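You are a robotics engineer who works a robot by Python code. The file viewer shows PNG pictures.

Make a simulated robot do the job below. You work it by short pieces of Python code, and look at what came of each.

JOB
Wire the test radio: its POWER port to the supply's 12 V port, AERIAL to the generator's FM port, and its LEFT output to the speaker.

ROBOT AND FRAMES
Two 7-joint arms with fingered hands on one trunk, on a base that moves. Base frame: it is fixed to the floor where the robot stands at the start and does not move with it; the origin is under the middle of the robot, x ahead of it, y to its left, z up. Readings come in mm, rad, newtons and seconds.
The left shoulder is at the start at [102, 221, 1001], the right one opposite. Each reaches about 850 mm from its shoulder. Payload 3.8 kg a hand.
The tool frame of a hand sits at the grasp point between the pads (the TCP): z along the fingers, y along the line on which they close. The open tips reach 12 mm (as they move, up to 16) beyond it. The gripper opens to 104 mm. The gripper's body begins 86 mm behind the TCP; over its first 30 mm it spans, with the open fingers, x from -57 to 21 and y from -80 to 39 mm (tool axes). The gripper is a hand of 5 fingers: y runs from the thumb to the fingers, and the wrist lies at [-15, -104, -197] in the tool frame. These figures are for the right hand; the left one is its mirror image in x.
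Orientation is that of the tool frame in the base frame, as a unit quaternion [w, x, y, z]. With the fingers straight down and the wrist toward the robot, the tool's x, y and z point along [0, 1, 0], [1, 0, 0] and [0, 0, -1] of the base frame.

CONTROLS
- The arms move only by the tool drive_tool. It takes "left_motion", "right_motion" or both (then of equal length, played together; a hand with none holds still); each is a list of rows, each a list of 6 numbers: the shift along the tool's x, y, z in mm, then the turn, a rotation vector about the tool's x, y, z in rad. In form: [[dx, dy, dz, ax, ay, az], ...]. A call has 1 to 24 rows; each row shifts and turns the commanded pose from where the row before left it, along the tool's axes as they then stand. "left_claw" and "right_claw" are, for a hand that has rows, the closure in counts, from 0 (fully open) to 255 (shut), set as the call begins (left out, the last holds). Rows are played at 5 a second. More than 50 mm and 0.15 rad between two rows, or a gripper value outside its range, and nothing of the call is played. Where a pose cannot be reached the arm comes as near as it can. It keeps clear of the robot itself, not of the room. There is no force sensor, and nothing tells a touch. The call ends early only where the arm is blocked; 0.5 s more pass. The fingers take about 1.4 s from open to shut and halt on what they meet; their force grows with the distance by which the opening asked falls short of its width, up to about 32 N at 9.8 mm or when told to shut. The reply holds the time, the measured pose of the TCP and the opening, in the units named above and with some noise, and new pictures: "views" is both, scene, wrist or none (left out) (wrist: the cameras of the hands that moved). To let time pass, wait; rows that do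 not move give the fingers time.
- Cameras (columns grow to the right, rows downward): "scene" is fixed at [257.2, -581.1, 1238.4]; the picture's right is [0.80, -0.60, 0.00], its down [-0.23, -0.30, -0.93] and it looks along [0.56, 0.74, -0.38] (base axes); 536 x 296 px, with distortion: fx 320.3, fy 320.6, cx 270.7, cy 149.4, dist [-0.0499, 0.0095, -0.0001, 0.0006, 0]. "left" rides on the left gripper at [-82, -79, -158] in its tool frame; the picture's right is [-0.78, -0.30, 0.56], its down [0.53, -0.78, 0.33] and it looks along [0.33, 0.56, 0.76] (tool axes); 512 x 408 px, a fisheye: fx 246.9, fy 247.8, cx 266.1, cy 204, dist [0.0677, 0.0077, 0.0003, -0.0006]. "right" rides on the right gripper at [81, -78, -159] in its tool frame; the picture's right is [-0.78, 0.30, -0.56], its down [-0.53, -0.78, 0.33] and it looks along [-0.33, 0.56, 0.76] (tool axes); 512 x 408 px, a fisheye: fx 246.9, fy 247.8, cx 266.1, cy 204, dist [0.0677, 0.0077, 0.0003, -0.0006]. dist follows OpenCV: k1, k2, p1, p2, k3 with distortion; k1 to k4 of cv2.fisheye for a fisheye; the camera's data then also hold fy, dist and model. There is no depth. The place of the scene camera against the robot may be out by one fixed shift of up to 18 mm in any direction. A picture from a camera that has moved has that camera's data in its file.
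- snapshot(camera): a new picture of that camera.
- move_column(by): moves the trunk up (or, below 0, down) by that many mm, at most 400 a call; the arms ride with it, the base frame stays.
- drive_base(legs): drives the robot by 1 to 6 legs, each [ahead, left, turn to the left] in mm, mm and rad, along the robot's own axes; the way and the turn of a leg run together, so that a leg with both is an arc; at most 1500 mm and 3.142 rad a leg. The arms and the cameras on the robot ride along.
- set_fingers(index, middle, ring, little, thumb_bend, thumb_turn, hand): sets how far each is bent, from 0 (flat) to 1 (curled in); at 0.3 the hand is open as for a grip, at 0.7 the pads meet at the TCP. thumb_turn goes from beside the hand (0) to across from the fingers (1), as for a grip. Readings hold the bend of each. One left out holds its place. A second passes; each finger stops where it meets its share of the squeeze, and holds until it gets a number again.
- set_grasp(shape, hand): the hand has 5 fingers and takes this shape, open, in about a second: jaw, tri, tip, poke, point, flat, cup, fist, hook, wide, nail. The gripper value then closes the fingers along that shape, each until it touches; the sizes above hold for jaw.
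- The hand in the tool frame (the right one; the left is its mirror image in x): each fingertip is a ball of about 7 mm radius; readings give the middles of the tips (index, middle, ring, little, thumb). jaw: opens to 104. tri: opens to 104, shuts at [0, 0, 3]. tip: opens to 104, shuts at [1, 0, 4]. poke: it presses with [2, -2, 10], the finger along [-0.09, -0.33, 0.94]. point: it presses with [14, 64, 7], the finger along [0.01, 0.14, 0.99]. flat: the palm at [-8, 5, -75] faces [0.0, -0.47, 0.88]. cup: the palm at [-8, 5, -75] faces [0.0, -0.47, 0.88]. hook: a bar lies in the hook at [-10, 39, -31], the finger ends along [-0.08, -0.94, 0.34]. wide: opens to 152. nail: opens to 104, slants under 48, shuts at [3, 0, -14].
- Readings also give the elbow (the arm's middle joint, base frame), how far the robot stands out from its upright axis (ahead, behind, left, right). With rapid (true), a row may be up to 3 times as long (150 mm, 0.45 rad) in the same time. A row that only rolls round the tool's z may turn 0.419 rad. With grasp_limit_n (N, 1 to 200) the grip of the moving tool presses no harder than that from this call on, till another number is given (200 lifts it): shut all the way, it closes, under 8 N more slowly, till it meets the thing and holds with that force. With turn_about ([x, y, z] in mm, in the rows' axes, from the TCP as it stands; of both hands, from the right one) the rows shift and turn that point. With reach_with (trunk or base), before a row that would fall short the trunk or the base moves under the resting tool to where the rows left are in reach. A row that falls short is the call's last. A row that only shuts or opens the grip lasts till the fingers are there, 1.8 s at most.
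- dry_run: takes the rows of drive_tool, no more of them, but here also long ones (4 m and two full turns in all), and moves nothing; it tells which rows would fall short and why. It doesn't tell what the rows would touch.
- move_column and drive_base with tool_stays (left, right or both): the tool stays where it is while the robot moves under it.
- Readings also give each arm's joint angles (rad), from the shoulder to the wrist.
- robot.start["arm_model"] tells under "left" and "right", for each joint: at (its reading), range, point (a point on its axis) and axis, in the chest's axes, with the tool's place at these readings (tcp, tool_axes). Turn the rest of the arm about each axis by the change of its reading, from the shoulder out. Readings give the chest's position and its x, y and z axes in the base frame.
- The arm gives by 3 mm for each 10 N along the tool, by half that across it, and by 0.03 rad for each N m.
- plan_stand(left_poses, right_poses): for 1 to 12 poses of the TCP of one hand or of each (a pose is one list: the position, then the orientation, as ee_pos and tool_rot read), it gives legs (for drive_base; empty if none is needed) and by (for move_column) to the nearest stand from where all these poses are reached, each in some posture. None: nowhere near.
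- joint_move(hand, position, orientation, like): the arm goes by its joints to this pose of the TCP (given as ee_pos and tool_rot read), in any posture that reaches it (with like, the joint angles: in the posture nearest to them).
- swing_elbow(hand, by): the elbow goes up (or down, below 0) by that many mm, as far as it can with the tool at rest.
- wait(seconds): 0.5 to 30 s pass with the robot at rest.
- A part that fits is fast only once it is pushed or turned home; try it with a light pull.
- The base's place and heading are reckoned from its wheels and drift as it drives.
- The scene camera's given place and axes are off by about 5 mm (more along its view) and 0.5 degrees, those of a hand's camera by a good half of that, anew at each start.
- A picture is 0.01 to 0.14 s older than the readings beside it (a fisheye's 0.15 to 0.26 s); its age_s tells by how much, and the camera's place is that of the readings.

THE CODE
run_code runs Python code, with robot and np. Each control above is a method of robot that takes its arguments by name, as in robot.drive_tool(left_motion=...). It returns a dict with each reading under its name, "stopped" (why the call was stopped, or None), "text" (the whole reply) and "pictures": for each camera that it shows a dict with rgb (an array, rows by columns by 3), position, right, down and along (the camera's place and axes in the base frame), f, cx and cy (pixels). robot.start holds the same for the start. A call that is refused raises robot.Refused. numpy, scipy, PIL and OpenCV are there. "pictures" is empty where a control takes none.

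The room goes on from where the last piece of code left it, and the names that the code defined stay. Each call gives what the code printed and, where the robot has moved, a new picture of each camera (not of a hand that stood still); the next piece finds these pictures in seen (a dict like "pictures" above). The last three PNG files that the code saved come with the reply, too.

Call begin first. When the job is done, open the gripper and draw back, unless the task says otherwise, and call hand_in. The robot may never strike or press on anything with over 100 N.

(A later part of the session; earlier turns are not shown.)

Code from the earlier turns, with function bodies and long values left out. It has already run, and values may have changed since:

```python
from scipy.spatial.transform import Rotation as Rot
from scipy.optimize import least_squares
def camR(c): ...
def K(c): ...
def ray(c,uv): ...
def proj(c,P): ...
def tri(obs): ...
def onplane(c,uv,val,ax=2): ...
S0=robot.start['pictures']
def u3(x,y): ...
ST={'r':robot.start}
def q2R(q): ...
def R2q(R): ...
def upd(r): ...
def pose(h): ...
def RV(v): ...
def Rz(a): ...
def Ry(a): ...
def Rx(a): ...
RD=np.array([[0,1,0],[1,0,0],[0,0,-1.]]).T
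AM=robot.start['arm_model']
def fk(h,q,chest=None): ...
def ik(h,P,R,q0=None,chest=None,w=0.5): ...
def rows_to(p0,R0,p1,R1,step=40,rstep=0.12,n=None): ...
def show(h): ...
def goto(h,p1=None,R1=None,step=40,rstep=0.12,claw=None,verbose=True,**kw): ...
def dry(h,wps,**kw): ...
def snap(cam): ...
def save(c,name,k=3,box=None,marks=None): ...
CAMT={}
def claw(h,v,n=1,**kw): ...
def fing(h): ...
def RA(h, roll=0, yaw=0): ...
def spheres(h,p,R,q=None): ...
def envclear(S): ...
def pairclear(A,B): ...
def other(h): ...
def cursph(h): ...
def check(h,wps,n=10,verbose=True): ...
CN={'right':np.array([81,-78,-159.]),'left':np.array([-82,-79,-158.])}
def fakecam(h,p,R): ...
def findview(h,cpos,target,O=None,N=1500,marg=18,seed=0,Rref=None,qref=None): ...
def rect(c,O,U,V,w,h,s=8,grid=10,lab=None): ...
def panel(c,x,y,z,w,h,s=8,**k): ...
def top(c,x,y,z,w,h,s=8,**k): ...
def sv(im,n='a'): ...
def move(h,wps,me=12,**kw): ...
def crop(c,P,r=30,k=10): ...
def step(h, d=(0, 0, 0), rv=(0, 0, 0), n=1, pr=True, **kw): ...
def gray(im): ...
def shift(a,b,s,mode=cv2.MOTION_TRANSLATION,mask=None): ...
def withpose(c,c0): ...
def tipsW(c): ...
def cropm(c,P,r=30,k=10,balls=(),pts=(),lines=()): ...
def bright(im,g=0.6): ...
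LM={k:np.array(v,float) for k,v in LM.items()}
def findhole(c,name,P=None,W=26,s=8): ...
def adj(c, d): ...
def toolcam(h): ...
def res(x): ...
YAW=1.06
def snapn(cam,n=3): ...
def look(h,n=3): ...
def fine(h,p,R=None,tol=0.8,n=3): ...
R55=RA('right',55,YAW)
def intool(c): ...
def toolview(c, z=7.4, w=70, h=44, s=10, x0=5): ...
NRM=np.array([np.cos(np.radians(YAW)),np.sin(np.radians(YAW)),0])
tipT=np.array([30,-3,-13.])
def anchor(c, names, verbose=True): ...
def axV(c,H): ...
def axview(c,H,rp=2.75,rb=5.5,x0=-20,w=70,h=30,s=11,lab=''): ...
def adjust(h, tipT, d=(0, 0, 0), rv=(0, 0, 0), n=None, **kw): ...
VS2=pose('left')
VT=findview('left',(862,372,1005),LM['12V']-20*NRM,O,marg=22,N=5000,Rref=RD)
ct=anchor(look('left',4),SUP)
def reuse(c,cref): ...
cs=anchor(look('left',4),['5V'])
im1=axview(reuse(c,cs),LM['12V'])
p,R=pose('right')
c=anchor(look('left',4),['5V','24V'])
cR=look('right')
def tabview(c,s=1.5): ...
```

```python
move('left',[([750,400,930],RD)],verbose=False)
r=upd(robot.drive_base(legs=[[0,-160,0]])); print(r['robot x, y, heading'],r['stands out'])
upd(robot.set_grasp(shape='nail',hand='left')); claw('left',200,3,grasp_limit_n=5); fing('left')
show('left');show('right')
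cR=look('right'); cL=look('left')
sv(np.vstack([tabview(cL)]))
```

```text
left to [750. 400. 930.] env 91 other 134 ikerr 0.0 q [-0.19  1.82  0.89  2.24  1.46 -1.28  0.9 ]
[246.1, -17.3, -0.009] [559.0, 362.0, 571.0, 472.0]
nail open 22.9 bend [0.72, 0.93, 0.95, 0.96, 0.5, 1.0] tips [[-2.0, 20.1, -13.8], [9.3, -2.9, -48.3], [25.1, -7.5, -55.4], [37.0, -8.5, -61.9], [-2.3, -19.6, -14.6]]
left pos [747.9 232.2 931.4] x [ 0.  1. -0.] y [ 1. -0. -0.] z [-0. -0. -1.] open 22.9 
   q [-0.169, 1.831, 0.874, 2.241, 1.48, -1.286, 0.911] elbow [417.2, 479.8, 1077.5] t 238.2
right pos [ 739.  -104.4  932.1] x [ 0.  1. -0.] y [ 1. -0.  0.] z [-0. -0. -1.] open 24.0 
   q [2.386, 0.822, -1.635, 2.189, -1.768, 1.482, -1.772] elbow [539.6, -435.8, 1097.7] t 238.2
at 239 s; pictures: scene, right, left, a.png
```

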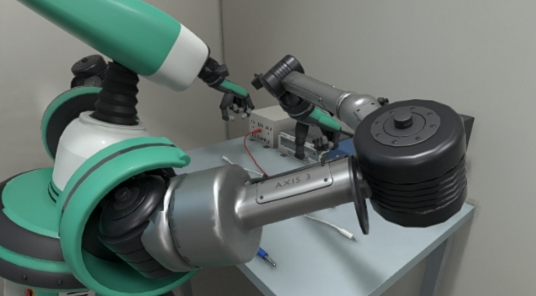

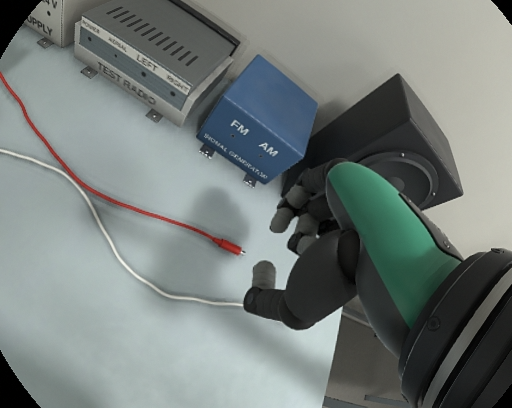

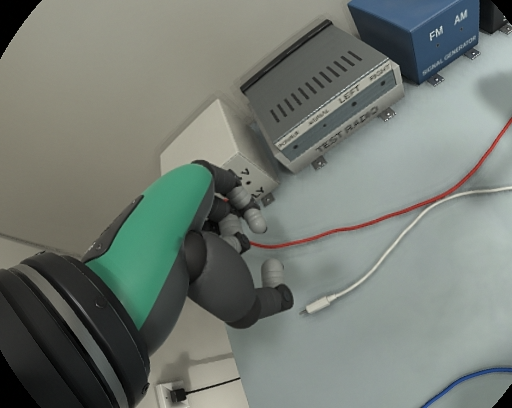

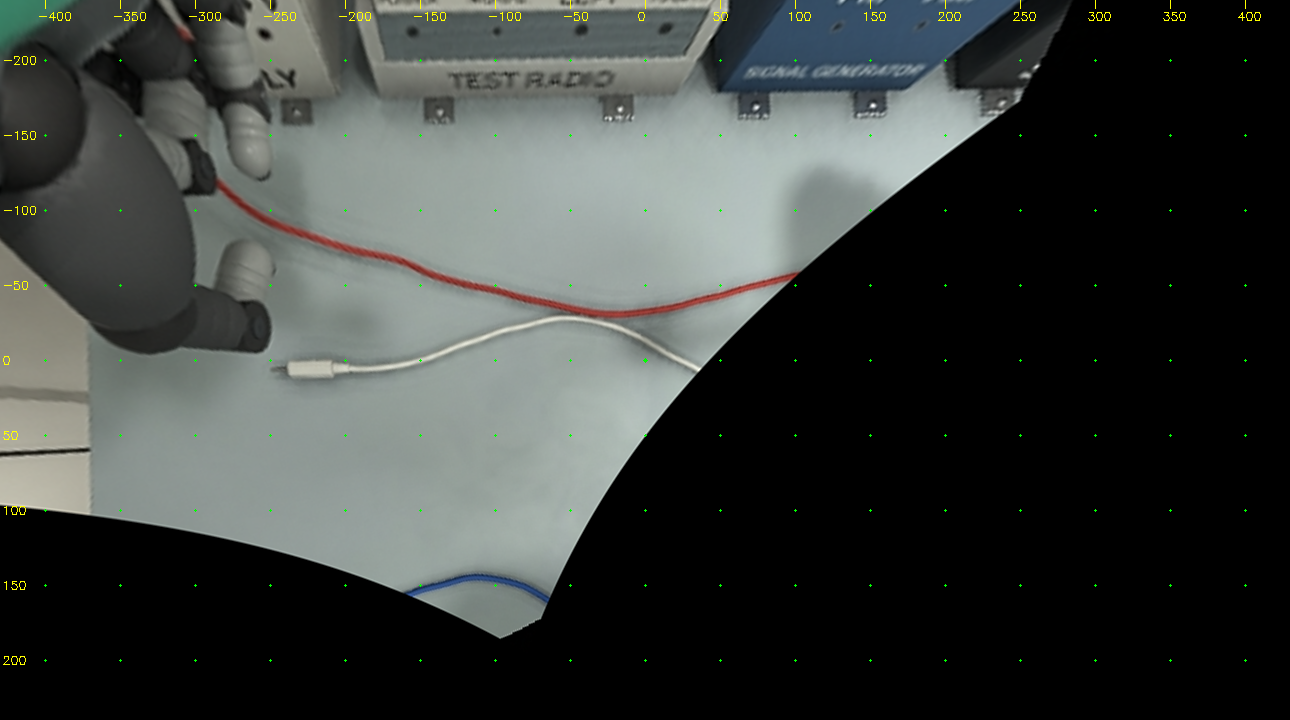

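```python
V2=[cR,cL]
move('right',[([770,-170,880],Ry(-22)@RD)],verbose=False); V2.append(look('right'))
move('right',[([770,-330,870],Ry(-22)@RD)],verbose=False); V2.append(look('right'))
move('left',[([780,90,870],Ry(-22)@RD)],verbose=False); V2.append(look('left'))
move('left',[([780,-20,870],Ry(-20)@RD)],verbose=False); V2.append(look('left'))
def refit(VV,free=(),thr=0.86,W=30):
    global YAW,NRM
    ob=[(i,n,f[0]) for i,c in enumerate(VV) for n in LM for f in [findhole(c,n,W=W)] if f and f[2]>thr and n not in USED]
    print([(i,n) for i,n,_ in ob])
    C=np.array([895,100,850.]); free=[n for n in free if sum(o[1]==n for o in ob)>=1]
    def L(x):
        o={n:C+Rz(x[3])@(P-C)+x[:3] for n,P in LM.items()}
        for j,n in enumerate(free): o[n]=o[n]+x[4+3*j:7+3*j]
        return o
    k=4+3*len(free)
    def r(x):
        o=L(x); D=x[k:].reshape(-1,6); cs=[adj(c,d) for c,d in zip(VV,D)]
        rr=[(proj(cs[i],o[n])-uv)/0.12 for i,n,uv in ob]+[(D/[.9,.9,.9,.15,.15,.15]).ravel(),x[:4]/[10,10,0.7,1]]
        Nn=Rz(YAW+x[3])@[1,0,0]
        for n in free: rr.append([(o[n]-o['POWER'])@Nn/0.7,(o[n][2]-o['POWER'][2])/0.7])
        return np.concatenate(rr)
    s=least_squares(r,np.zeros(k+6*len(VV)),loss='soft_l1',f_scale=2); o=L(s.x)
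    print('shift',s.x[:4],'res',np.abs(s.fun[:2*len(ob)]).max()*.12); LM.update(o); YAW+=s.x[3]; NRM=Rz(YAW)@np.array([1.,0,0]); print(YAW,{n:P for n,P in LM.items()})
USED=['12V']
refit(V2,free=['FM','AM','INPUT'])
sv(bright(np.hstack([top(c,788,-105,805.4,70,50,10) for c in (V2[0],V2[-1])]),0.8))
sv(np.hstack([panel(V2[3],*LM['INPUT'],60,50,8),panel(V2[2],*LM['FM'],60,50,8),panel(V2[5],*LM['FM'],60,50,8)]),'b')
```

```text
right to [ 770. -170.  880.] env 60 other 138 ikerr 0.0 q [ 2.26  1.14 -1.83  2.48 -2.46  1.3  -1.64]
right to [ 770. -330.  870.] env 50 other 232 ikerr 0.0 q [ 2.25  1.73 -1.85  2.42 -2.33  0.91 -2.2 ]
left to [780.  90. 870.] env 50 other 214 ikerr 0.0 q [-0.49  2.32  0.92  2.41  0.75 -1.21  1.82]
left to [780. -20. 870.] env 50 other 104 ikerr 9.0 q [-1.15  2.57  1.57  2.22  0.66 -1.62  1.62]
NOT MOVED
[(0, '24V'), (0, 'POWER'), (0, 'AERIAL'), (0, 'LEFT'), (0, 'RIGHT'), (1, '24V'), (1, 'POWER'), (1, 'AERIAL'), (1, 'LEFT'), (1, 'RIGHT'), (2, 'POWER'), (2, 'AERIAL'), (2, 'LEFT'), (2, 'RIGHT'), (4, 'LEFT'), (4, 'RIGHT'), (5, 'LEFT'), (5, 'RIGHT')]
shift [-0.81 -0.38  0.38 -0.19] res 0.06384300670015364
0.8719688399136688 {'5V': array([892.49, 365.67, 850.46]), '12V': array([893.17, 318.62, 850.38]), '24V': array([893.8 , 271.61, 850.35]), 'POWER': array([895.03, 189.07, 850.21]), 'AERIAL': array([895.83, 142.04, 850.07]), 'LEFT': array([896.54,  95.04, 849.97]), 'RIGHT': array([897.33,  48.02, 849.84]), 'FM': array([896.71, -46.39, 849.38]), 'AM': array([897.55, -93.4 , 849.38]), 'INPUT': array([ 901.08, -238.41,  849.38])}
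at 245 s; pictures: scene, right, left, a.png, b.png
```

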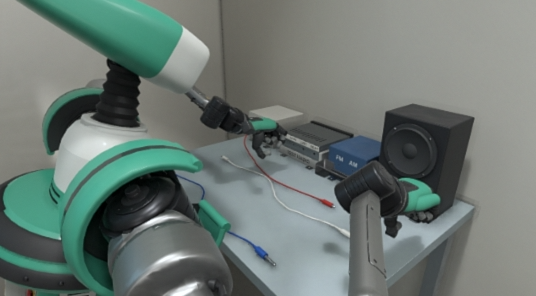

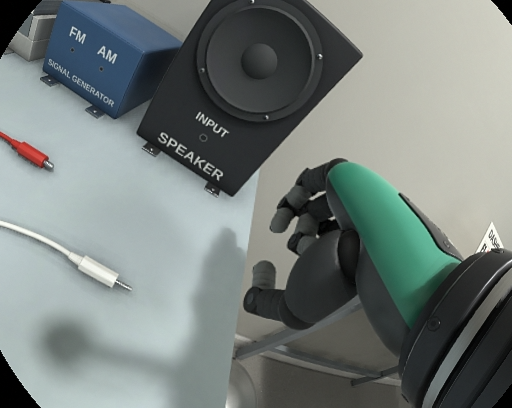

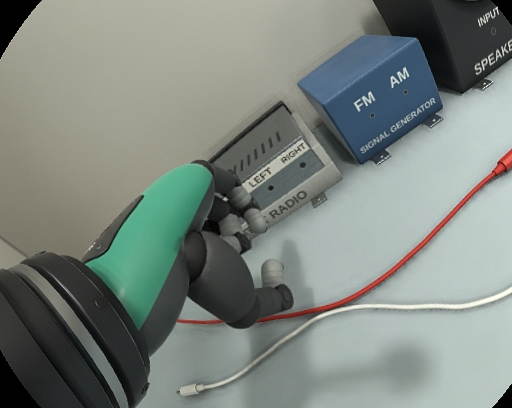

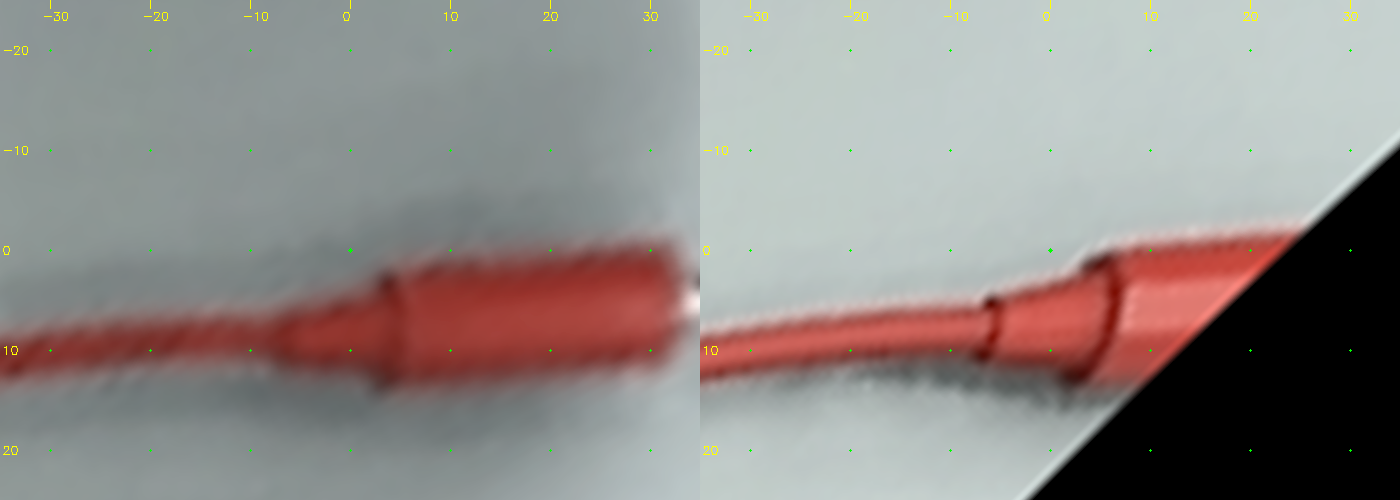

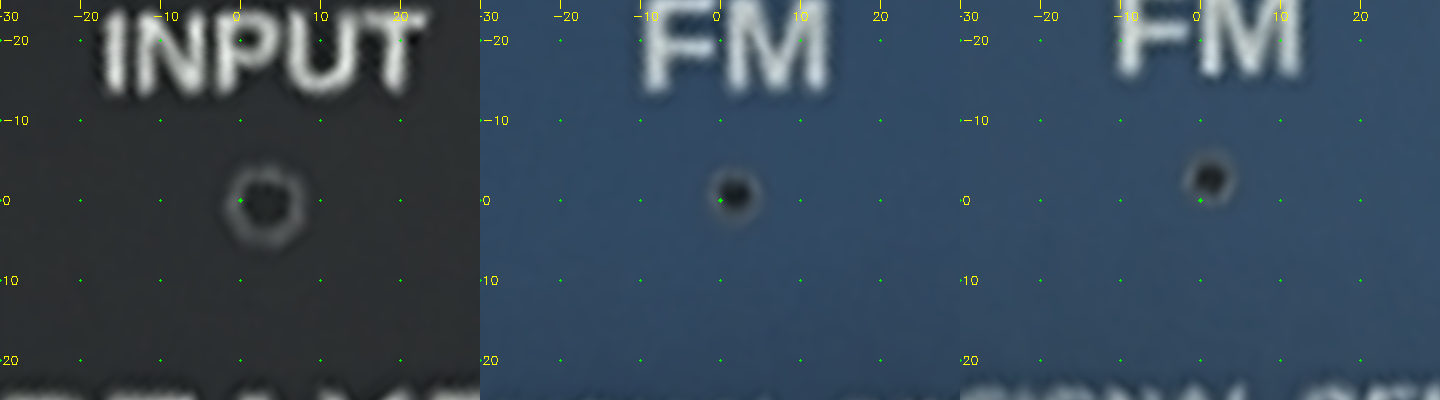

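```python
show('left')
move('left',[([750,250,950],RD),([740,380,980],RD)],verbose=False); show('left')
q=np.array(ST['r']['left_joint angles'])
like=q.copy(); like[0]=1.5; like[2]=q[2]-(1.5-q[0]); like[1]=1.45
p,R=pose('left'); qq,e=ik('left',p,R,like); print(qq,e,fk('left',qq)[2][3])
for t in np.linspace(0,1,6): print(fk('left',q+(qq-q)*t)[0],fk('left',q+(qq-q)*t)[2][3])
```

```text
left pos [779.3  89.9 870. ] x [-0.  1.  0.] y [ 0.93 -0.    0.37] z [ 0.37  0.   -0.93] open 22.9 
   q [-0.473, 2.327, 0.906, 2.416, 0.759, -1.213, 1.829] elbow [523.8, 400.6, 1134.7] t 245.0
left to [750. 250. 950.] env 58 other 230 ikerr 0.0 q [-0.15  1.8   0.92  2.19  1.52 -1.34  0.84]
left to [740. 380. 980.] env 114 other 405 ikerr 0.0 q [-0.06  1.54  0.98  1.99  1.52 -1.52  0.4 ]
left pos [739.5 379.4 983. ] x [0. 1. 0.] y [ 1. -0. -0.] z [-0.  0. -1.] open 22.9 
   q [0.059, 1.541, 0.86, 1.99, 1.524, -1.525, 0.403] elbow [378.2, 496.4, 1004.9] t 247.7
[ 1.5   1.61 -0.6   1.99  1.56 -1.48  0.4 ] 0.00043910744714273527 [ 368.77  496.54 1016.21]
[739.74 379.6  981.21] [ 375.74  496.6  1004.3 ]
[741.99 374.41 982.23] [ 378.22  496.26 1007.69]
[742.92 372.14 983.38] [ 378.52  496.06 1011.45]
[742.63 372.68 984.18] [ 376.72  496.04 1014.64]
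[741.37 375.43 984.17] [ 373.23  496.21 1016.44]
[739.5 379.4 983. ] [ 368.77  496.54 1016.21]
at 248 s; pictures: scene, left
```

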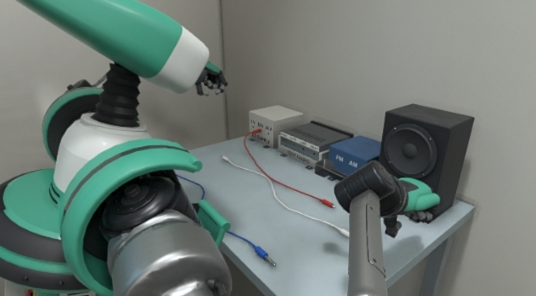

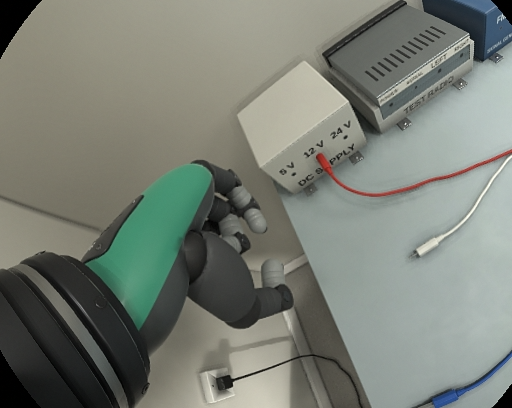

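```python
r=upd(robot.joint_move(hand='left',position=[float(v) for v in p],orientation=R2q(R),like=[float(v) for v in qq])); show('left')
move('right',[([780,-430,880],Ry(-15)@RD)],verbose=False)
def Rgrip(h,yaw): return Rz(yaw-90)@RD if h=='right' else Rz(yaw+90)@RD
def dirv(yaw): return np.array([np.cos(np.radians(yaw)),np.sin(np.radians(yaw)),0])
def midtip(h):
    t=np.array(ST['r'][h+'_fingertips']); return (t[0]+t[4])/2
def gripP(h,sh,yaw,back=20.,z=793.3):
    R=Rgrip(h,yaw); G=np.array([sh[0],sh[1],0])-back*dirv(yaw); m=np.array([2.7 if h=='right' else -2.7,-0.5,0])
    p=G-R@m; p[2]=z; return p,R
pg,Rg=gripP('left',(782.8,-137),-85)
ok=move('left',[([770,150,900],RD),(pg+[0,0,45],Rg)],verbose=False); show('left')
goto('left',pg+[0,0,18],Rg,step=10)
c=look('left'); fing('left')
sv(bright(np.hstack([top(c,782,-123,805.4,70,50,10),cropm(c,c['tool'][0],50,5)]),0.7))
```

```text
left pos [740.6 378.5 986.7] x [0.01 1.   0.  ] y [ 1.   -0.01  0.01] z [ 0.01 -0.   -1.  ] open 22.9 
   q [-0.302, 1.538, 1.157, 2.0, 1.511, -1.477, 0.405] elbow [367.0, 498.9, 1024.7] t 251.0
right to [ 780. -430.  880.] env 54 other 532 ikerr 0.0 q [ 2.33  1.78 -1.88  2.13 -1.94  0.88 -2.69]
left to [770. 150. 900.] env 80 other 384 ikerr 0.0 q [-0.5   2.11  1.08  2.21  1.36 -1.22  1.21]
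left to [ 781.32 -114.34  838.3 ] env 18 other 117 ikerr 97.4 q [-1.15  2.57  1.55  2.07  0.99 -1.39  1.62]
NOT MOVED
left pos [740.5 378.2 982.3] x [0.01 1.   0.  ] y [ 1.   -0.01  0.  ] z [ 0.  0. -1.] open 22.9 
   q [-0.276, 1.541, 1.159, 1.997, 1.524, -1.496, 0.405] elbow [371.4, 498.8, 1011.5] t 252.0
left err [ -8.72 119.94  42.6 ] rot [ 0.24  0.09 -1.03]
nail open 22.9 bend [0.72, 0.93, 0.95, 0.96, 0.5, 1.0] tips [[-2.0, 20.1, -13.8], [9.3, -2.9, -48.3], [25.1, -7.5, -55.4], [36.5, -7.2, -62.8], [-2.3, -19.6, -14.6]]
at 262 s; pictures: scene, right, left, a.png
```

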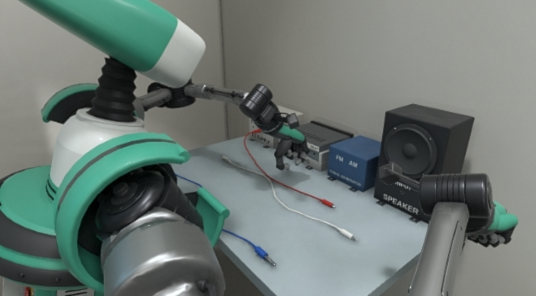

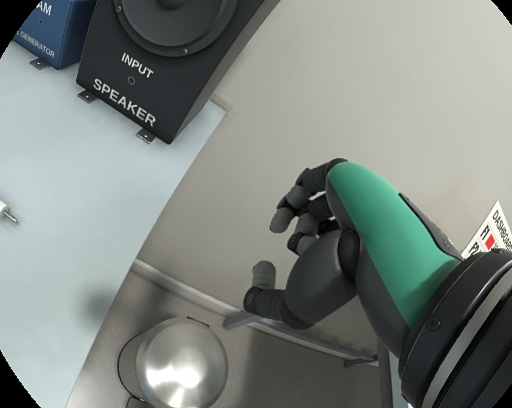

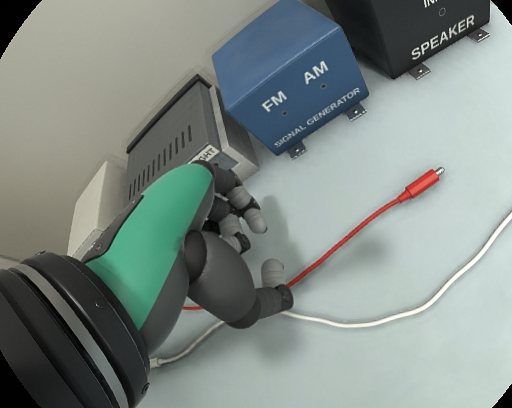

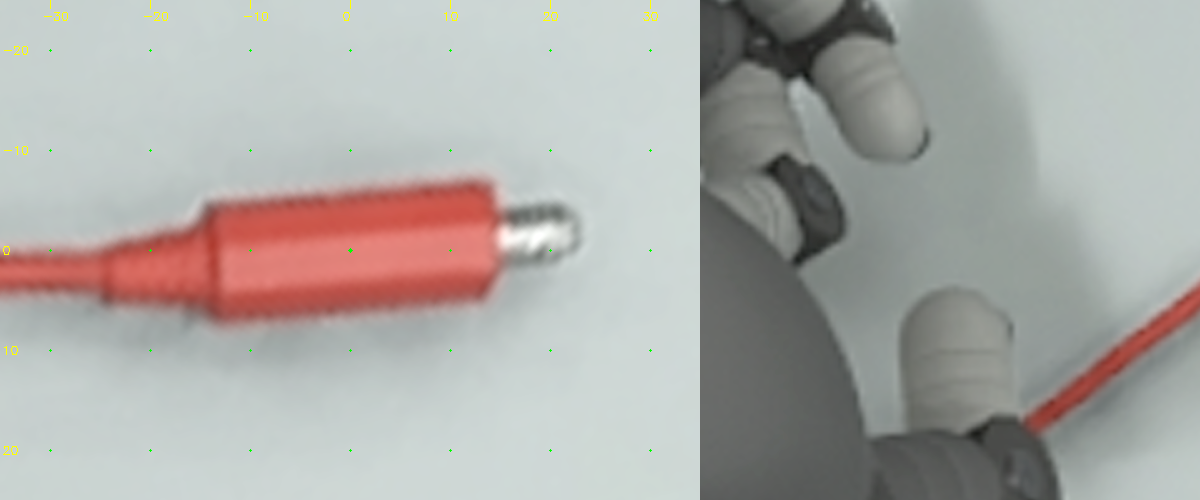

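```python
print(r['text'][:300])
class Halt(Exception): pass
_goto=goto
def goto(h,p1=None,R1=None,tol=8,**kw):
    r=_goto(h,p1,R1,**kw)
    if r['stopped'] or (p1 is not None and np.linalg.norm(pose(h)[0]-p1)>tol): print(r['text'][:300]); raise Halt('goto fell short')
    return r
_move=move
def move(h,wps,**kw):
    kw.setdefault('verbose',False)
    if not _move(h,wps,**kw): raise Halt('not moved')
    return True
show('left')
_goto('left',[760,120,920],RD); _goto('left',[740,380,980],RD); show('left')
q=np.array(ST['r']['left_joint angles'])
pt=np.array([760,270,960.]); qq,e=ik('left',pt,RD,np.array([1.6,1.1,-0.9,2.1,1.2,-1.5,0.7])); print(qq,e)
for t in np.linspace(0,1,6): print(fk('left',q+(qq-q)*t)[0],fk('left',q+(qq-q)*t)[2][3])
```

```text
clock: 251.0
left_ee_pos: [740.6, 378.5, 986.7]
left_tool_rot: [0.002, 0.709, 0.705, 0.002]
left_opening: 22.9
left_shape: nail
left_bend: [0.72, 0.93, 0.95, 0.96, 0.5, 1.0]
left_fingertips: [[-2.0, 20.1, -13.8], [9.3, -2.9, -48.3], [25.1, -7.5, -55.4], [36.5, -7.2, -62.8], [-2.3, -19.6, -14.6]]
lef
left pos [772.5   5.6 854.1] x [-0.07  1.    0.  ] y [1.   0.07 0.  ] z [-0.  0. -1.] open 22.9 
   q [-1.157, 2.562, 1.62, 2.044, 1.037, -1.6, 1.518] elbow [606.4, 339.4, 1033.0] t 262.2
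left err [-0.9  2.1  0. ] rot [-0.16  0.    0.16]
left err [-0.4 -2.6  0. ] rot [-0.32  0.   -0.32]
left pos [739.6 377.4 980. ] x [ 0.01  1.   -0.01] y [ 1.   -0.01  0.  ] z [-0.   -0.01 -1.  ] open 22.9 
   q [-0.583, 1.539, 1.45, 2.002, 1.529, -1.478, 0.408] elbow [368.4, 495.9, 1015.8] t 265.1
[ 1.64  1.34 -0.81  2.14  1.35 -1.57  0.73] 0.0004012590231364523
[740.8  377.4  980.26] [ 369.34  497.14 1015.32]
[737.21 377.42 968.48] [ 367.29  497.41 1001.98]
[740.03 362.19 957.43] [376.18 496.16 987.81]
[747.44 333.72 951.73] [395.27 493.11 980.  ]
[755.19 299.4  953.11] [419.69 488.42 984.39]
[760. 270. 960.] [ 441.82  482.73 1003.38]
at 265 s; pictures: scene, left
```

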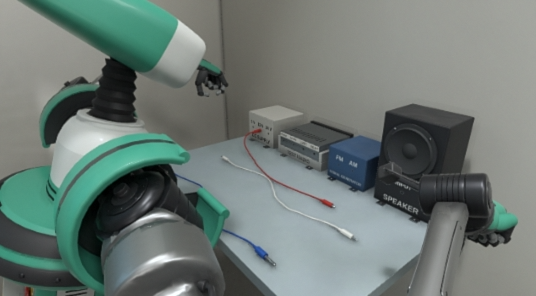

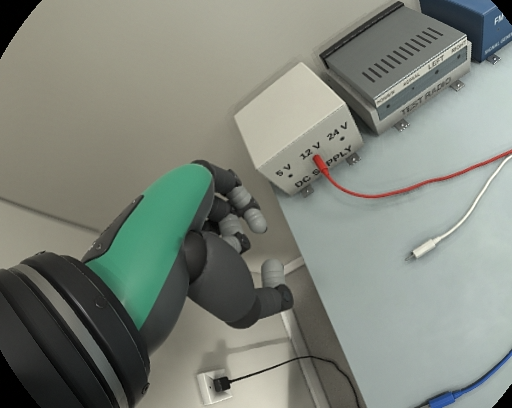

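```python
r=upd(robot.joint_move(hand='left',position=[float(v) for v in pt],orientation=R2q(RD),like=[float(v) for v in qq])); show('left'); print(r['text'][-400:])
```

```text
left pos [761.  269.4 961.3] x [-0.  1. -0.] y [ 1. -0. -0.] z [-0. -0. -1.] open 22.9 
   q [1.616, 1.314, -0.754, 2.129, 1.342, -1.606, 0.726] elbow [446.8, 480.0, 997.2] t 269.5
-7.9, -62.5], [2.9, -20.0, -14.3]]
right_joint angles: [2.33, 1.785, -1.834, 2.124, -1.897, 0.908, -2.712]
right_elbow: [312.9, -527.3, 979.8]
trunk travel left (down, up): [-103.0, 353.0]
robot x, y, heading: [246.1, -17.2, -0.009]
stands out: [588.0, 362.0, 572.0, 575.0]
chest position: [308.4, -17.8, 1015.7]
chest axes: [[0.9463, -0.0094, -0.3231], [0.0099, 1.0, 0.0], [0.3231, -0.0032, 0.9464]]
at 270 s; pictures: scene, left
```

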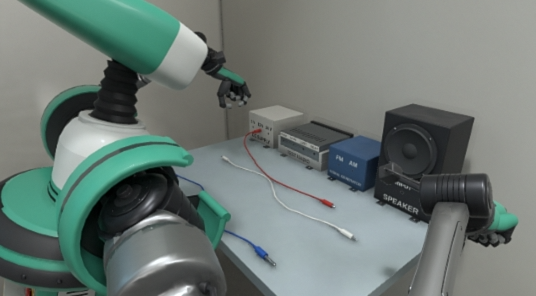

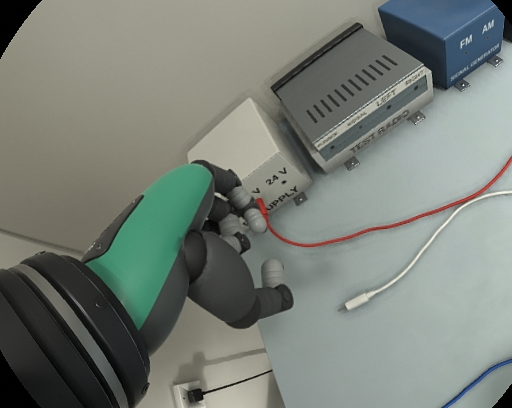

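```python
move('left',[([770,100,900],RD),(pg+[0,0,45],Rg)]); show('left')
goto('left',pg+[0,0,14],Rg,step=10)
c=look('left'); fing('left'); print(pg,pose('left')[0])
sv(bright(np.hstack([top(c,782,-123,805.4,70,50,10),cropm(c,c['tool'][0],50,5)]),0.7))
```

```text
left to [770. 100. 900.] env 80 other 332 ikerr 0.0 q [ 1.65  0.83 -1.    2.17  1.01 -1.75  1.13]
left to [ 781.32 -114.34  838.3 ] env 18 other 115 ikerr 0.0 q [ 1.7   0.12 -1.3   1.71  0.73 -1.82  1.45]
left pos [ 778.6 -115.5  839.5] x [-0.09  1.    0.01] y [1.   0.09 0.  ] z [ 0.    0.01 -1.  ] open 22.9 
   q [1.761, 0.127, -1.354, 1.702, 0.796, -1.789, 1.496] elbow [639.5, 209.9, 970.0] t 272.8
left err [ 1.88 -0.96 -1.9 ] rot [-0.17  0.15  0.11]
nail open 22.9 bend [0.72, 0.93, 0.95, 0.96, 0.5, 1.0] tips [[-2.0, 20.1, -13.8], [9.3, -2.9, -48.3], [25.1, -7.5, -55.4], [36.5, -7.2, -62.8], [-2.3, -19.6, -14.6]]
[ 781.32 -114.34  793.3 ] [ 783.  -115.4  805.1]
at 275 s; pictures: scene, left, a.png
```

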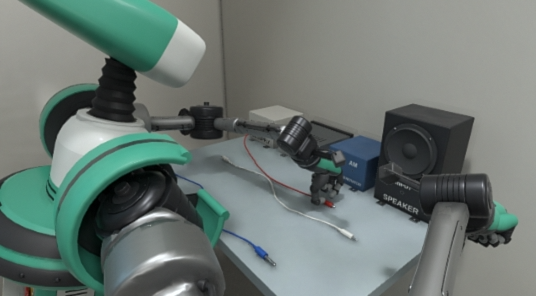

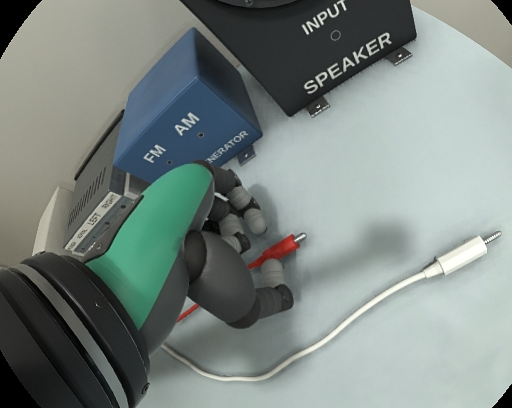

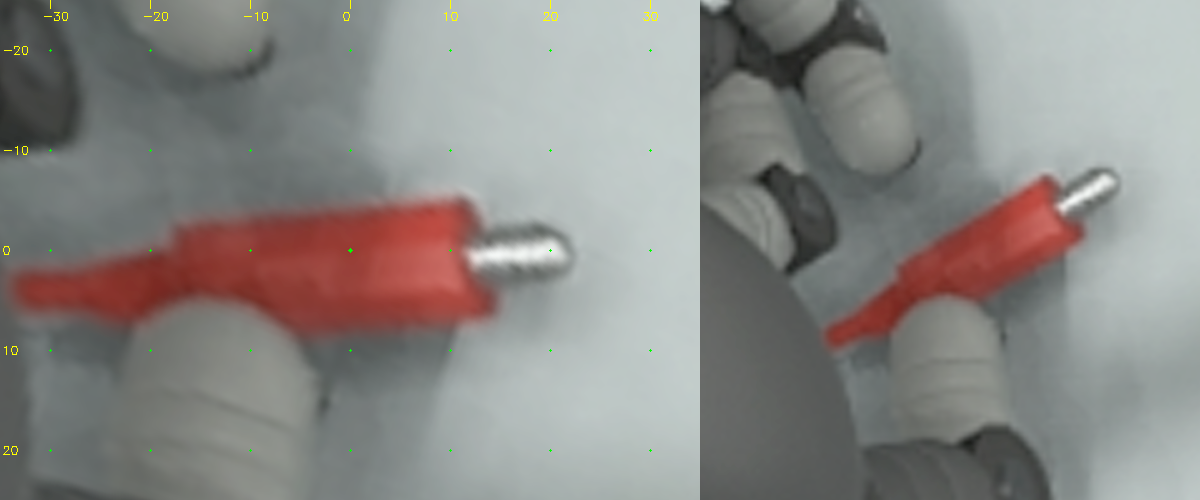

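```python
def descend(h,pg,Rg,zc=793.3):
    fine(h,np.array([pg[0],pg[1],zc+5]),Rg,n=2)
    z0=pose(h)[0][2]; n=int(np.ceil((z0-(zc-2.2))/1.6)); dz=(z0-(zc-2.2))/n; zs=[]
    for i in range(n):
        step(h,(0,0,-dz),pr=False); zs.append((round(z0-dz*(i+1),1),pose(h)[0][2]))
        if zs[-1][1]-zs[-1][0]>2.6: break
    print(zs)
def tv(c,z=-13,**k):
    k.setdefault('x0',3); return bright(toolview(c,z=z,**k),0.7)
pg,Rg=gripP('left',(781.5,-136.3),-85)
descend('left',pg,Rg); c1=look('left'); fing('left'); print(pose('left')[0])
sv(tv(c1,z=-12.1))
```

```text
left fine err [-0.32 -0.86  0.2 ]
[(np.float64(797.0), np.float64(795.6)), (np.float64(795.5), np.float64(794.9)), (np.float64(794.1), np.float64(794.6)), (np.float64(792.6), np.float64(792.9)), (np.float64(791.1), np.float64(792.6))]
nail open 22.8 bend [0.72, 0.93, 0.95, 0.96, 0.5, 1.0] tips [[-2.1, 17.9, -13.9], [9.3, -2.9, -48.3], [25.1, -7.5, -55.4], [36.5, -7.2, -62.8], [-2.9, -19.9, -14.6]]
[ 780.8 -114.   793.1]
at 279 s; pictures: scene, left, a.png
```

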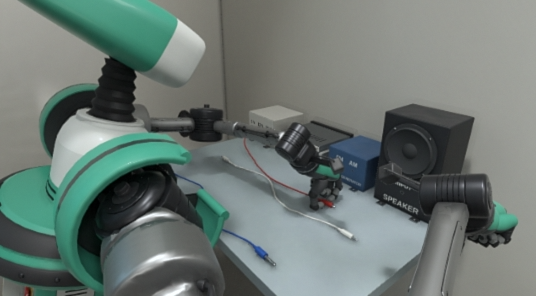

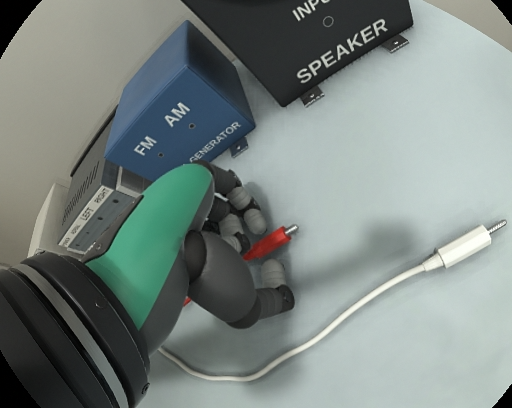

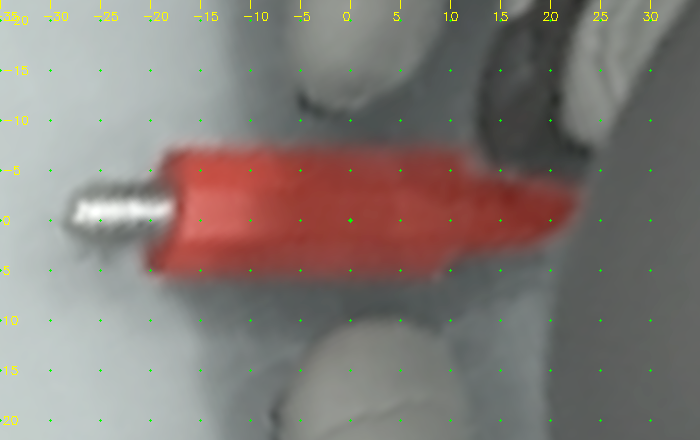

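```python
def pick(h,f=12):
    claw(h,255,5,grasp_limit_n=5); fing(h)
    step(h,(0,0,12),n=2,pr=False); ca=look(h); 
    claw(h,255,3,grasp_limit_n=f); cb=look(h); fing(h)
    sv(np.hstack([tv(ca),tv(cb)])); return ca,cb
ca,cb=pick('left')
for roll in (0,15,30,45,60):
    R=RA('left',roll,YAW); p=LM['POWER']+9.5*NRM-R@np.array([-31,-2,-13.])
    q,e=ik('left',p,R,np.array([1.8,0.5,-1.2,1.3,1.3,-1.6,0.0])); print(roll,q,round(e,1),fk('left',q)[2][3])
```

```text
nail open 9.2 bend [0.75, 0.96, 0.98, 0.99, 0.5, 1.0] tips [[-4.0, 10.7, -14.8], [9.2, -2.3, -52.5], [24.7, -8.3, -59.3], [36.2, -7.8, -66.6], [-3.2, -12.6, -15.4]]
nail open 5.8 bend [0.75, 1.0, 1.0, 1.0, 0.5, 1.0] tips [[-3.7, 8.4, -14.3], [8.4, -2.0, -57.5], [25.6, -4.8, -64.9], [36.9, -6.1, -69.8], [-3.0, -12.5, -14.9]]
0 [ 2.05  0.48 -1.72  1.32  1.27 -2.01  2.33] 0.0 [ 619.07  310.35 1042.66]
15 [ 1.85  0.6  -1.36  1.37  1.2  -2.01  2.27] 0.0 [607.08 341.79 999.89]
30 [ 1.66  0.66 -1.05  1.4   1.21 -1.97  2.2 ] 0.0 [592.81 360.15 963.12]
45 [ 1.67  0.78 -1.09  1.4   1.47 -1.77  2.17] 0.0 [572.95 388.77 968.46]
60 [ 1.64  0.88 -1.12  1.37  1.72 -1.6   2.08] 0.0 [554.04 409.36 966.95]
at 283 s; pictures: scene, left, a.png
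```

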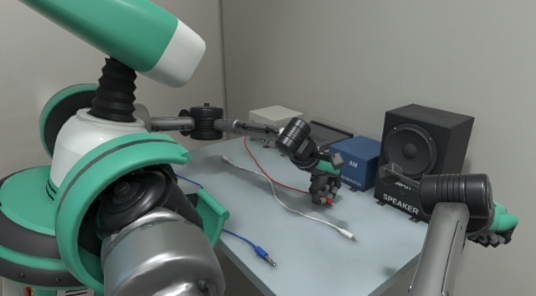

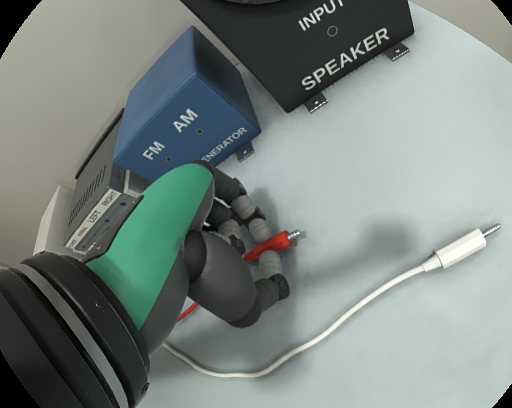

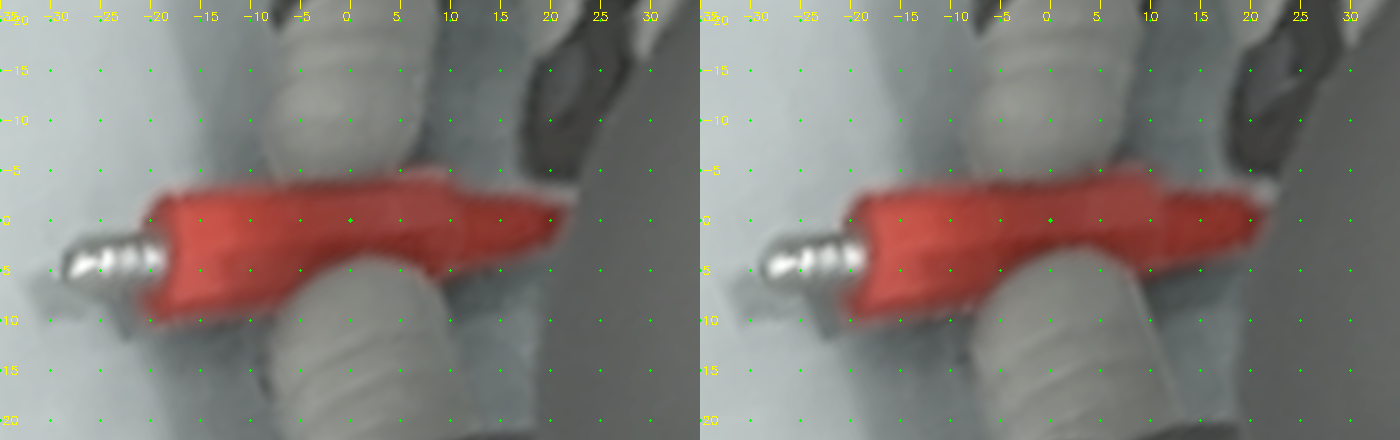

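```python
tipT=np.array([-32,-4.5,-13.]); RI=Rz(4)@RA('left',50,YAW)
step('left',(0,0,45),n=5,pr=False)
p=LM['POWER']-25*NRM-RI@tipT
move('left',[([790,30,865],Rz(50)@Ry(-12)@RD),([810,150,860],RI),(p,RI)],step=20,rstep=0.08,me=5)
c=look('left'); fing('left'); show('left'); sv(tv(c))
def obst(h,adv=35):
    p,R=pose(h); p2=p+adv*NRM; q,e=ik(h,p2,R); return np.vstack([cursph(h),spheres(h,p2,R,q)])
O=obst('left'); H=LM['POWER']
qrefR=np.array([2.26,1.14,-1.83,2.48,-2.46,1.3,-1.64])
for cp in [(800,40,900),(810,40,920),(820,30,900),(800,20,890),(820,50,940),(830,70,960),(835,130,1000),(835,160,1010)]:
    v=findview('right',cp,H-20*NRM,O,marg=18,N=3000,qref=qrefR,Rref=RD)
    print(cp,round(np.linalg.norm(cp-H)),None if v is None else (v[0],v[1][:,2],v[2]))
```

```text
left to [790.  30. 865.] env 29 other 122 ikerr 0.0 q [ 2.17  0.27 -1.75  1.78  1.18 -2.01  2.26]
left to [810. 150. 860.] env 32 other 242 ikerr 0.0 q [ 1.89  1.   -1.4   1.74  1.75 -1.57  2.42]
left to [838.75 178.93 838.4 ] env 10 other 505 ikerr 0.0 q [ 1.86  0.98 -1.41  1.61  1.73 -1.55  2.29]
nail open 5.8 bend [0.75, 1.0, 1.0, 1.0, 0.5, 1.0] tips [[-3.7, 8.4, -14.3], [8.4, -2.0, -57.5], [25.6, -4.8, -64.9], [36.9, -6.1, -69.8], [-3.0, -12.7, -15.2]]
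left pos [839.3 177.9 839.4] x [-1.   -0.09 -0.01] y [-0.05  0.64 -0.76] z [ 0.07 -0.76 -0.64] open 5.8 
   q [2.183, 0.974, -1.827, 1.611, 1.899, -1.4, 2.265] elbow [532.4, 428.0, 1051.4] t 293.2
(800, 40, 900) 184 (array([729.21, 221.02, 912.07]), array([0.11, 0.89, 0.43]), {'score': np.float64(2.9), 'uv': array([111.,  73.]), 'q': array([ 1.43,  0.34, -1.33,  1.77, -1.42,  0.4 , -0.41]), 'env': 20})
(810, 40, 920) 185 (array([736.04, 218.98, 899.5 ]), array([0.05, 0.95, 0.32]), {'score': np.float64(2.69), 'uv': array([138.,  78.]), 'q': array([ 1.5 ,  0.34, -1.35,  1.75, -1.51,  0.5 , -0.4 ]), 'env': 19})
(820, 30, 900) 183 (array([738.45, 206.84, 897.79]), array([0.07, 0.94, 0.34]), {'score': np.float64(2.8), 'uv': array([112., 109.]), 'q': array([ 1.46,  0.36, -1.31,  1.72, -1.28,  0.56, -0.5 ]), 'env': 19})
(800, 20, 890) 198 None
(820, 50, 940) 182 (array([961.27, 183.56, 928.68]), array([ 0.43,  0.68, -0.59]), {'score': np.float64(1.96), 'uv': array([ 99., 248.]), 'q': array([ 1.93,  0.07, -1.76,  0.87, -2.78, -0.45, -2.12]), 'env': 19})
(830, 70, 960) 175 (array([980.77, 188.96, 927.71]), array([ 0.42,  0.63, -0.66]), {'score': np.float64(1.87), 'uv': array([ 74., 264.]), 'q': array([ 1.98, -0.01, -1.86,  0.77, -2.76, -0.39, -1.91]), 'env': 21})
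(835, 130, 1000) 172 (array([715.19, 150.32, 847.82]), array([-0.37,  0.65, -0.66]), {'score': np.float64(1.89), 'uv': array([78., 92.]), 'q': array([ 1.93,  0.02, -1.45,  1.32, -1.34,  1.63, -0.66]), 'env': 21})
(835, 160, 1010) 173 (array([808.97,  44.27, 855.55]), array([-0.39, -0.06, -0.92]), {'score': np.float64(1.01), 'uv': array([ 79., 107.]), 'q': array([ 2.04, -0.04, -1.55,  1.11, -1.76,  1.84, -1.7 ]), 'env': 22})
at 293 s; pictures: scene, left, a.png
```

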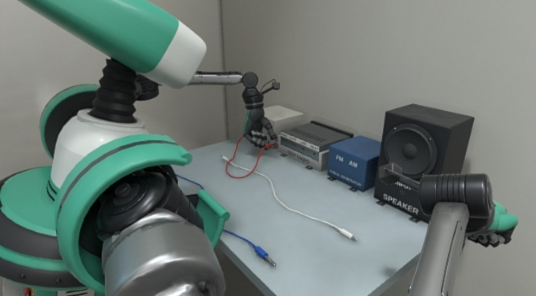

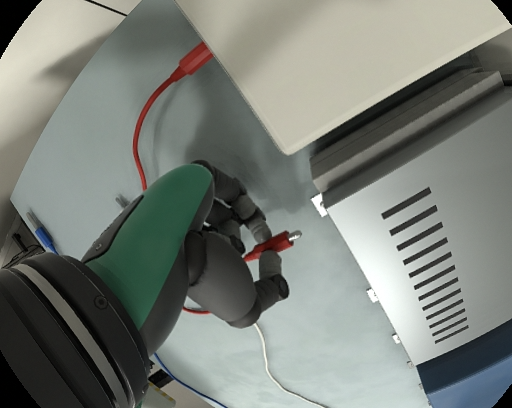

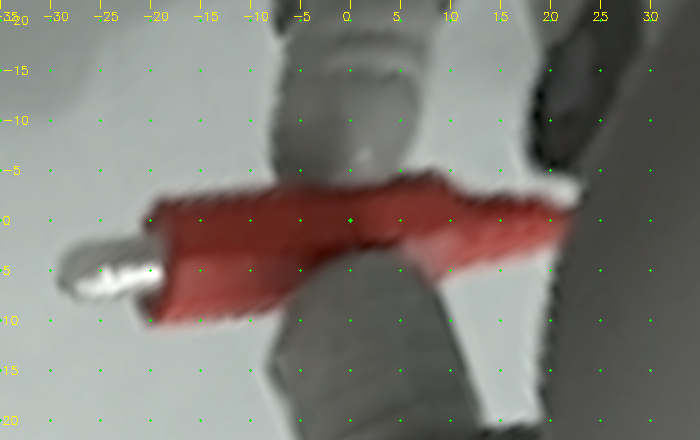

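```python
OCC=np.array([[3,-12,-15,8],[3,-22,-16,9],[2,-34,-17,11],[1,-39,-33,11],[0,-42,-50,12],[3,-38,-65,16],[5,-35,-85,19],[3,9,-14,7],[4,22,-22,8],[6,32,-32,9],[7,38,-42,9],[9,34,-60,10],[-15,10,-85,34],[-15,-25,-110,38],[-15,-65,-145,42],[-15,-104,-197,45],[81,-78,-159,18]],float)
def occl(h,p,R):
    S=OCC.copy()
    if h=='left': S[:,0]*=-1
    return np.c_[p+S[:,:3]@R.T,S[:,3]]
def visible(cp,T,S,m=2):
    d=cp-T; L=np.linalg.norm(d); d=d/L; t=np.clip((S[:,:3]-T)@d,0,L)
    return (np.linalg.norm(S[:,:3]-T-t[:,None]*d,axis=1)-S[:,3]).min()>m
def searchview(h,H,O,S,el,ang=(15,45),dist=(150,240),N=12000,marg=20,Rref=None,qref=None,seed=0,wr=40,back=8,nbest=1):
    # el: elevation range in degrees round the port's axis, 0 = level on the observer's own side, 90 = above
    rng=np.random.default_rng(seed); sg=1 if h=='left' else -1
    c0=dict(S0[h]); c0.update(position=np.zeros(3),right=CAMT[h][1][:,0],down=CAMT[h][1][:,1],along=CAMT[h][1][:,2])
    Rref=RD if Rref is None else Rref; cand=[]; T=H-18*NRM
    UV=[(u,v) for u in range(70,400,12) for v in range(55,320,12) if not((u>205 and v>115) or np.hypot(u-266,v-204)>215)]
    DT=[ray(c0,(u if h=='right' else 522-u,v))[1] for u,v in UV]
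    for i in range(N):
        e=np.radians(rng.uniform(*el)); a=np.radians(rng.uniform(*ang)); D=rng.uniform(*dist)
        cp=H+D*Rz(YAW)@np.array([-np.sin(a),sg*np.cos(a)*np.cos(e),np.cos(a)*np.sin(e)])
        if not(visible(cp,H-back*NRM,S) and visible(cp,H,S)): continue
        d=T-cp; d/=np.linalg.norm(d); k=rng.integers(len(UV)); dw=Rref@DT[k]; ax=np.cross(dw,d); an=np.arctan2(np.linalg.norm(ax),dw@d)
        R=RV(d*rng.normal(0,0.7))@RV(ax/np.linalg.norm(ax)*an)@Rref
        p=cp-R@CN[h]; Sx=spheres(h,p,R)
        if envclear(Sx)<marg or pairclear(Sx,O)<marg: continue
        cand.append((D+wr*np.linalg.norm(Rot.from_matrix(Rref.T@R).as_rotvec()),p,R,cp,np.degrees([e,a]),D))
    cand.sort(key=lambda x:x[0]); rg=np.array(AM[h]['range']); out=[]
    for s,p,R,cp,ea,D in cand[:60]:
        q,er=ik(h,p,R,qref); Sx=spheres(h,p,R,q)
        if er<1 and np.minimum(q-rg[:,0],rg[:,1]-q).min()>0.1 and q[3]>0.7 and envclear(Sx)>=marg and pairclear(Sx,O)>=marg:
            print('view',len(cand),'cam',cp,'el,ang',ea,'D %.0f'%D,'tcp',p,'z',R[:,2],'rot %.0f'%np.degrees(np.linalg.norm(Rot.from_matrix(Rref.T@R).as_rotvec())),'q',q); out.append((p,R))
            if len(out)>=nbest: break
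    if not out: print('no view',len(cand)); return None
    return out[0] if nbest==1 else out
p,R=pose('left'); S=occl('left',p+22*NRM,R)
VS=searchview('right',H,O,S,(10,32),ang=(20,60),qref=qrefR)
VT=searchview('right',H,O,S,(70,110),ang=(14,35),qref=qrefR,back=4)
```

```text
view 57 cam [820.67  16.53 956.74] el,ang [31.86 20.88] D 216 tcp [968.22 141.27 932.33] z [ 0.41  0.67 -0.62] rot 86 q [ 1.95  0.2  -1.77  1.   -2.76 -0.39 -2.01]
view 236 cam [ 835.42  153.72 1004.5 ] el,ang [77.42 20.83] D 169 tcp [757.08  82.25 841.16] z [-0.59  0.21 -0.78] rot 48 q [ 1.95  0.   -1.47  1.16 -1.53  1.79 -1.51]
at 293 s; pictures: none, as the robot has not moved
```

```python
def Rmid(Ra,Rb,t=.5): return Ra@RV(Rot.from_matrix(Ra.T@Rb).as_rotvec()*t)
RAD=['POWER','AERIAL','LEFT','RIGHT']
def axV(c,H):
    d=H-c['position']; V=np.cross(NRM,d); V/=np.linalg.norm(V)
    if (abs(V[2])>abs(V[1]) and V[2]<0) or (abs(V[1])>=abs(V[2]) and V[1]<0): V=-V
    return V
move('right',[([740,-200,900],RD),(VT[0]+[0,-80,30],VT[1]),VT])
ct=anchor(look('right',4),RAD); show('right')
WM=((VT[0]+VS[0])/2+[0,-70,75],Rmid(VT[1],VS[1]))
sv(axview(ct,H))
check('right',[(VT[0]+[10,-50,60],VT[1]),WM,(VS[0]+[0,-40,15],VS[1]),VS]);
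```

```text
right to [ 740. -200.  900.] env 63 other 333 ikerr 0.0 q [ 2.39  1.17 -1.76  2.31 -1.84  1.36 -1.98]
right to [757.08   2.25 871.16] env 51 other 110 ikerr 0.0 q [ 2.19  0.26 -1.7   1.39 -1.26  1.68 -1.56]
right to [757.08  82.25 841.16] env 21 other 26 ikerr 0.0 q [ 2.13  0.   -1.72  1.16 -1.28  1.64 -1.53]
anchor ['POWER', 'AERIAL', 'LEFT'] [-0.45 -1.32  1.79 -0.04  0.21  0.05] res 0.2059721108615804
right pos [759.3  81.8 841.3] x [ 0.46  0.88 -0.11] y [ 0.67 -0.42 -0.61] z [-0.59  0.21 -0.78] open 24.0 
   q [2.122, 0.002, -1.7, 1.155, -1.292, 1.653, -1.538] elbow [629.3, -210.1, 1063.1] t 298.7
right to [767.08  32.25 901.16] env 27 other 35 ikerr 0.0 q [ 2.21  0.13 -1.65  1.21 -1.25  1.75 -1.59]
right to [862.65  41.76 961.74] env 52 other 89 ikerr 0.0 q [ 2.23  0.45 -1.59  1.6  -1.75  1.03 -2.14]
right to [968.22 101.27 947.33] env 10 other 119 ikerr 22.2 q [ 2.25  0.19 -2.27  1.09 -2.02 -0.59 -2.33]
right to [968.22 141.27 932.33] env 14 other 87 ikerr 0.0 q [ 2.19  0.09 -2.24  1.   -2.   -0.55 -2.36]
at 299 s; pictures: scene, right, a.png
```

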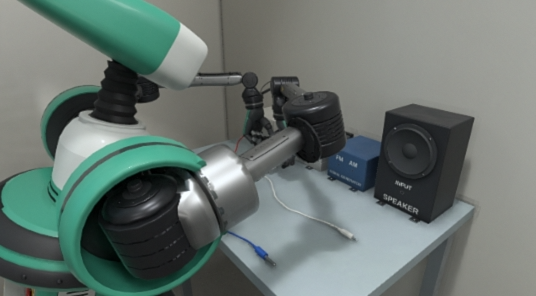

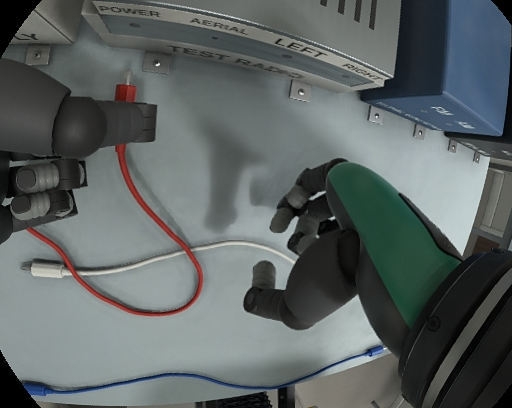

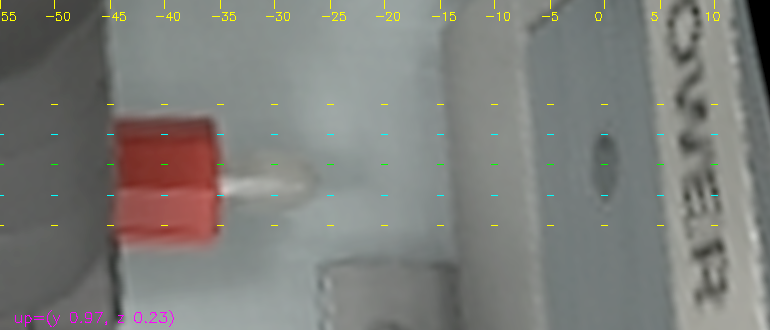

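```python
qn=np.array([2.26,0.8,-1.83,2.1,-2.2,1.3,-1.4])
L=searchview('right',H,O,S,(10,42),ang=(20,65),dist=(180,290),qref=qn,Rref=Ry(-20)@RD,wr=120,N=25000,nbest=6,marg=18)
```

```text
view 439 cam [818.25  28.79 993.33] el,ang [41.97 20.31] D 228 tcp [978.05 121.96 932.43] z [ 0.36  0.66 -0.66] rot 58 q [ 1.98  0.28 -1.76  1.16 -2.6  -0.09 -1.82]
view 439 cam [820.16  35.96 986.14] el,ang [41.82 20.74] D 218 tcp [976.39 142.51 939.63] z [ 0.37  0.67 -0.64] rot 65 q [ 2.    0.2  -1.79  1.06 -2.62 -0.22 -1.88]
view 439 cam [766.92  47.26 925.06] el,ang [28.16 39.39] D 205 tcp [959.66  75.   927.99] z [ 0.85 -0.1  -0.52] rot 77 q [ 2.43  0.17 -2.17  1.55 -2.72  0.55 -2.22]
view 439 cam [807.73  10.61 970.76] el,ang [34.24 22.79] D 232 tcp [969.69 108.02 923.78] z [ 0.5   0.45 -0.74] rot 70 q [ 2.2   0.24 -2.04  1.18 -2.76 -0.2  -1.89]
view 439 cam [812.43  16.87 957.13] el,ang [32.03 22.91] D 219 tcp [961.28 142.24 964.57] z [ 0.44  0.77 -0.46] rot 79 q [ 1.83  0.25 -1.57  1.08 -2.64 -0.39 -2.26]
view 439 cam [811.96   5.45 993.61] el,ang [38.18 20.31] D 247 tcp [974.8   93.26 932.8 ] z [ 0.46  0.41 -0.79] rot 66 q [ 2.31  0.21 -2.16  1.18 -2.73 -0.22 -1.73]
at 299 s; pictures: none, as the robot has not moved
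```

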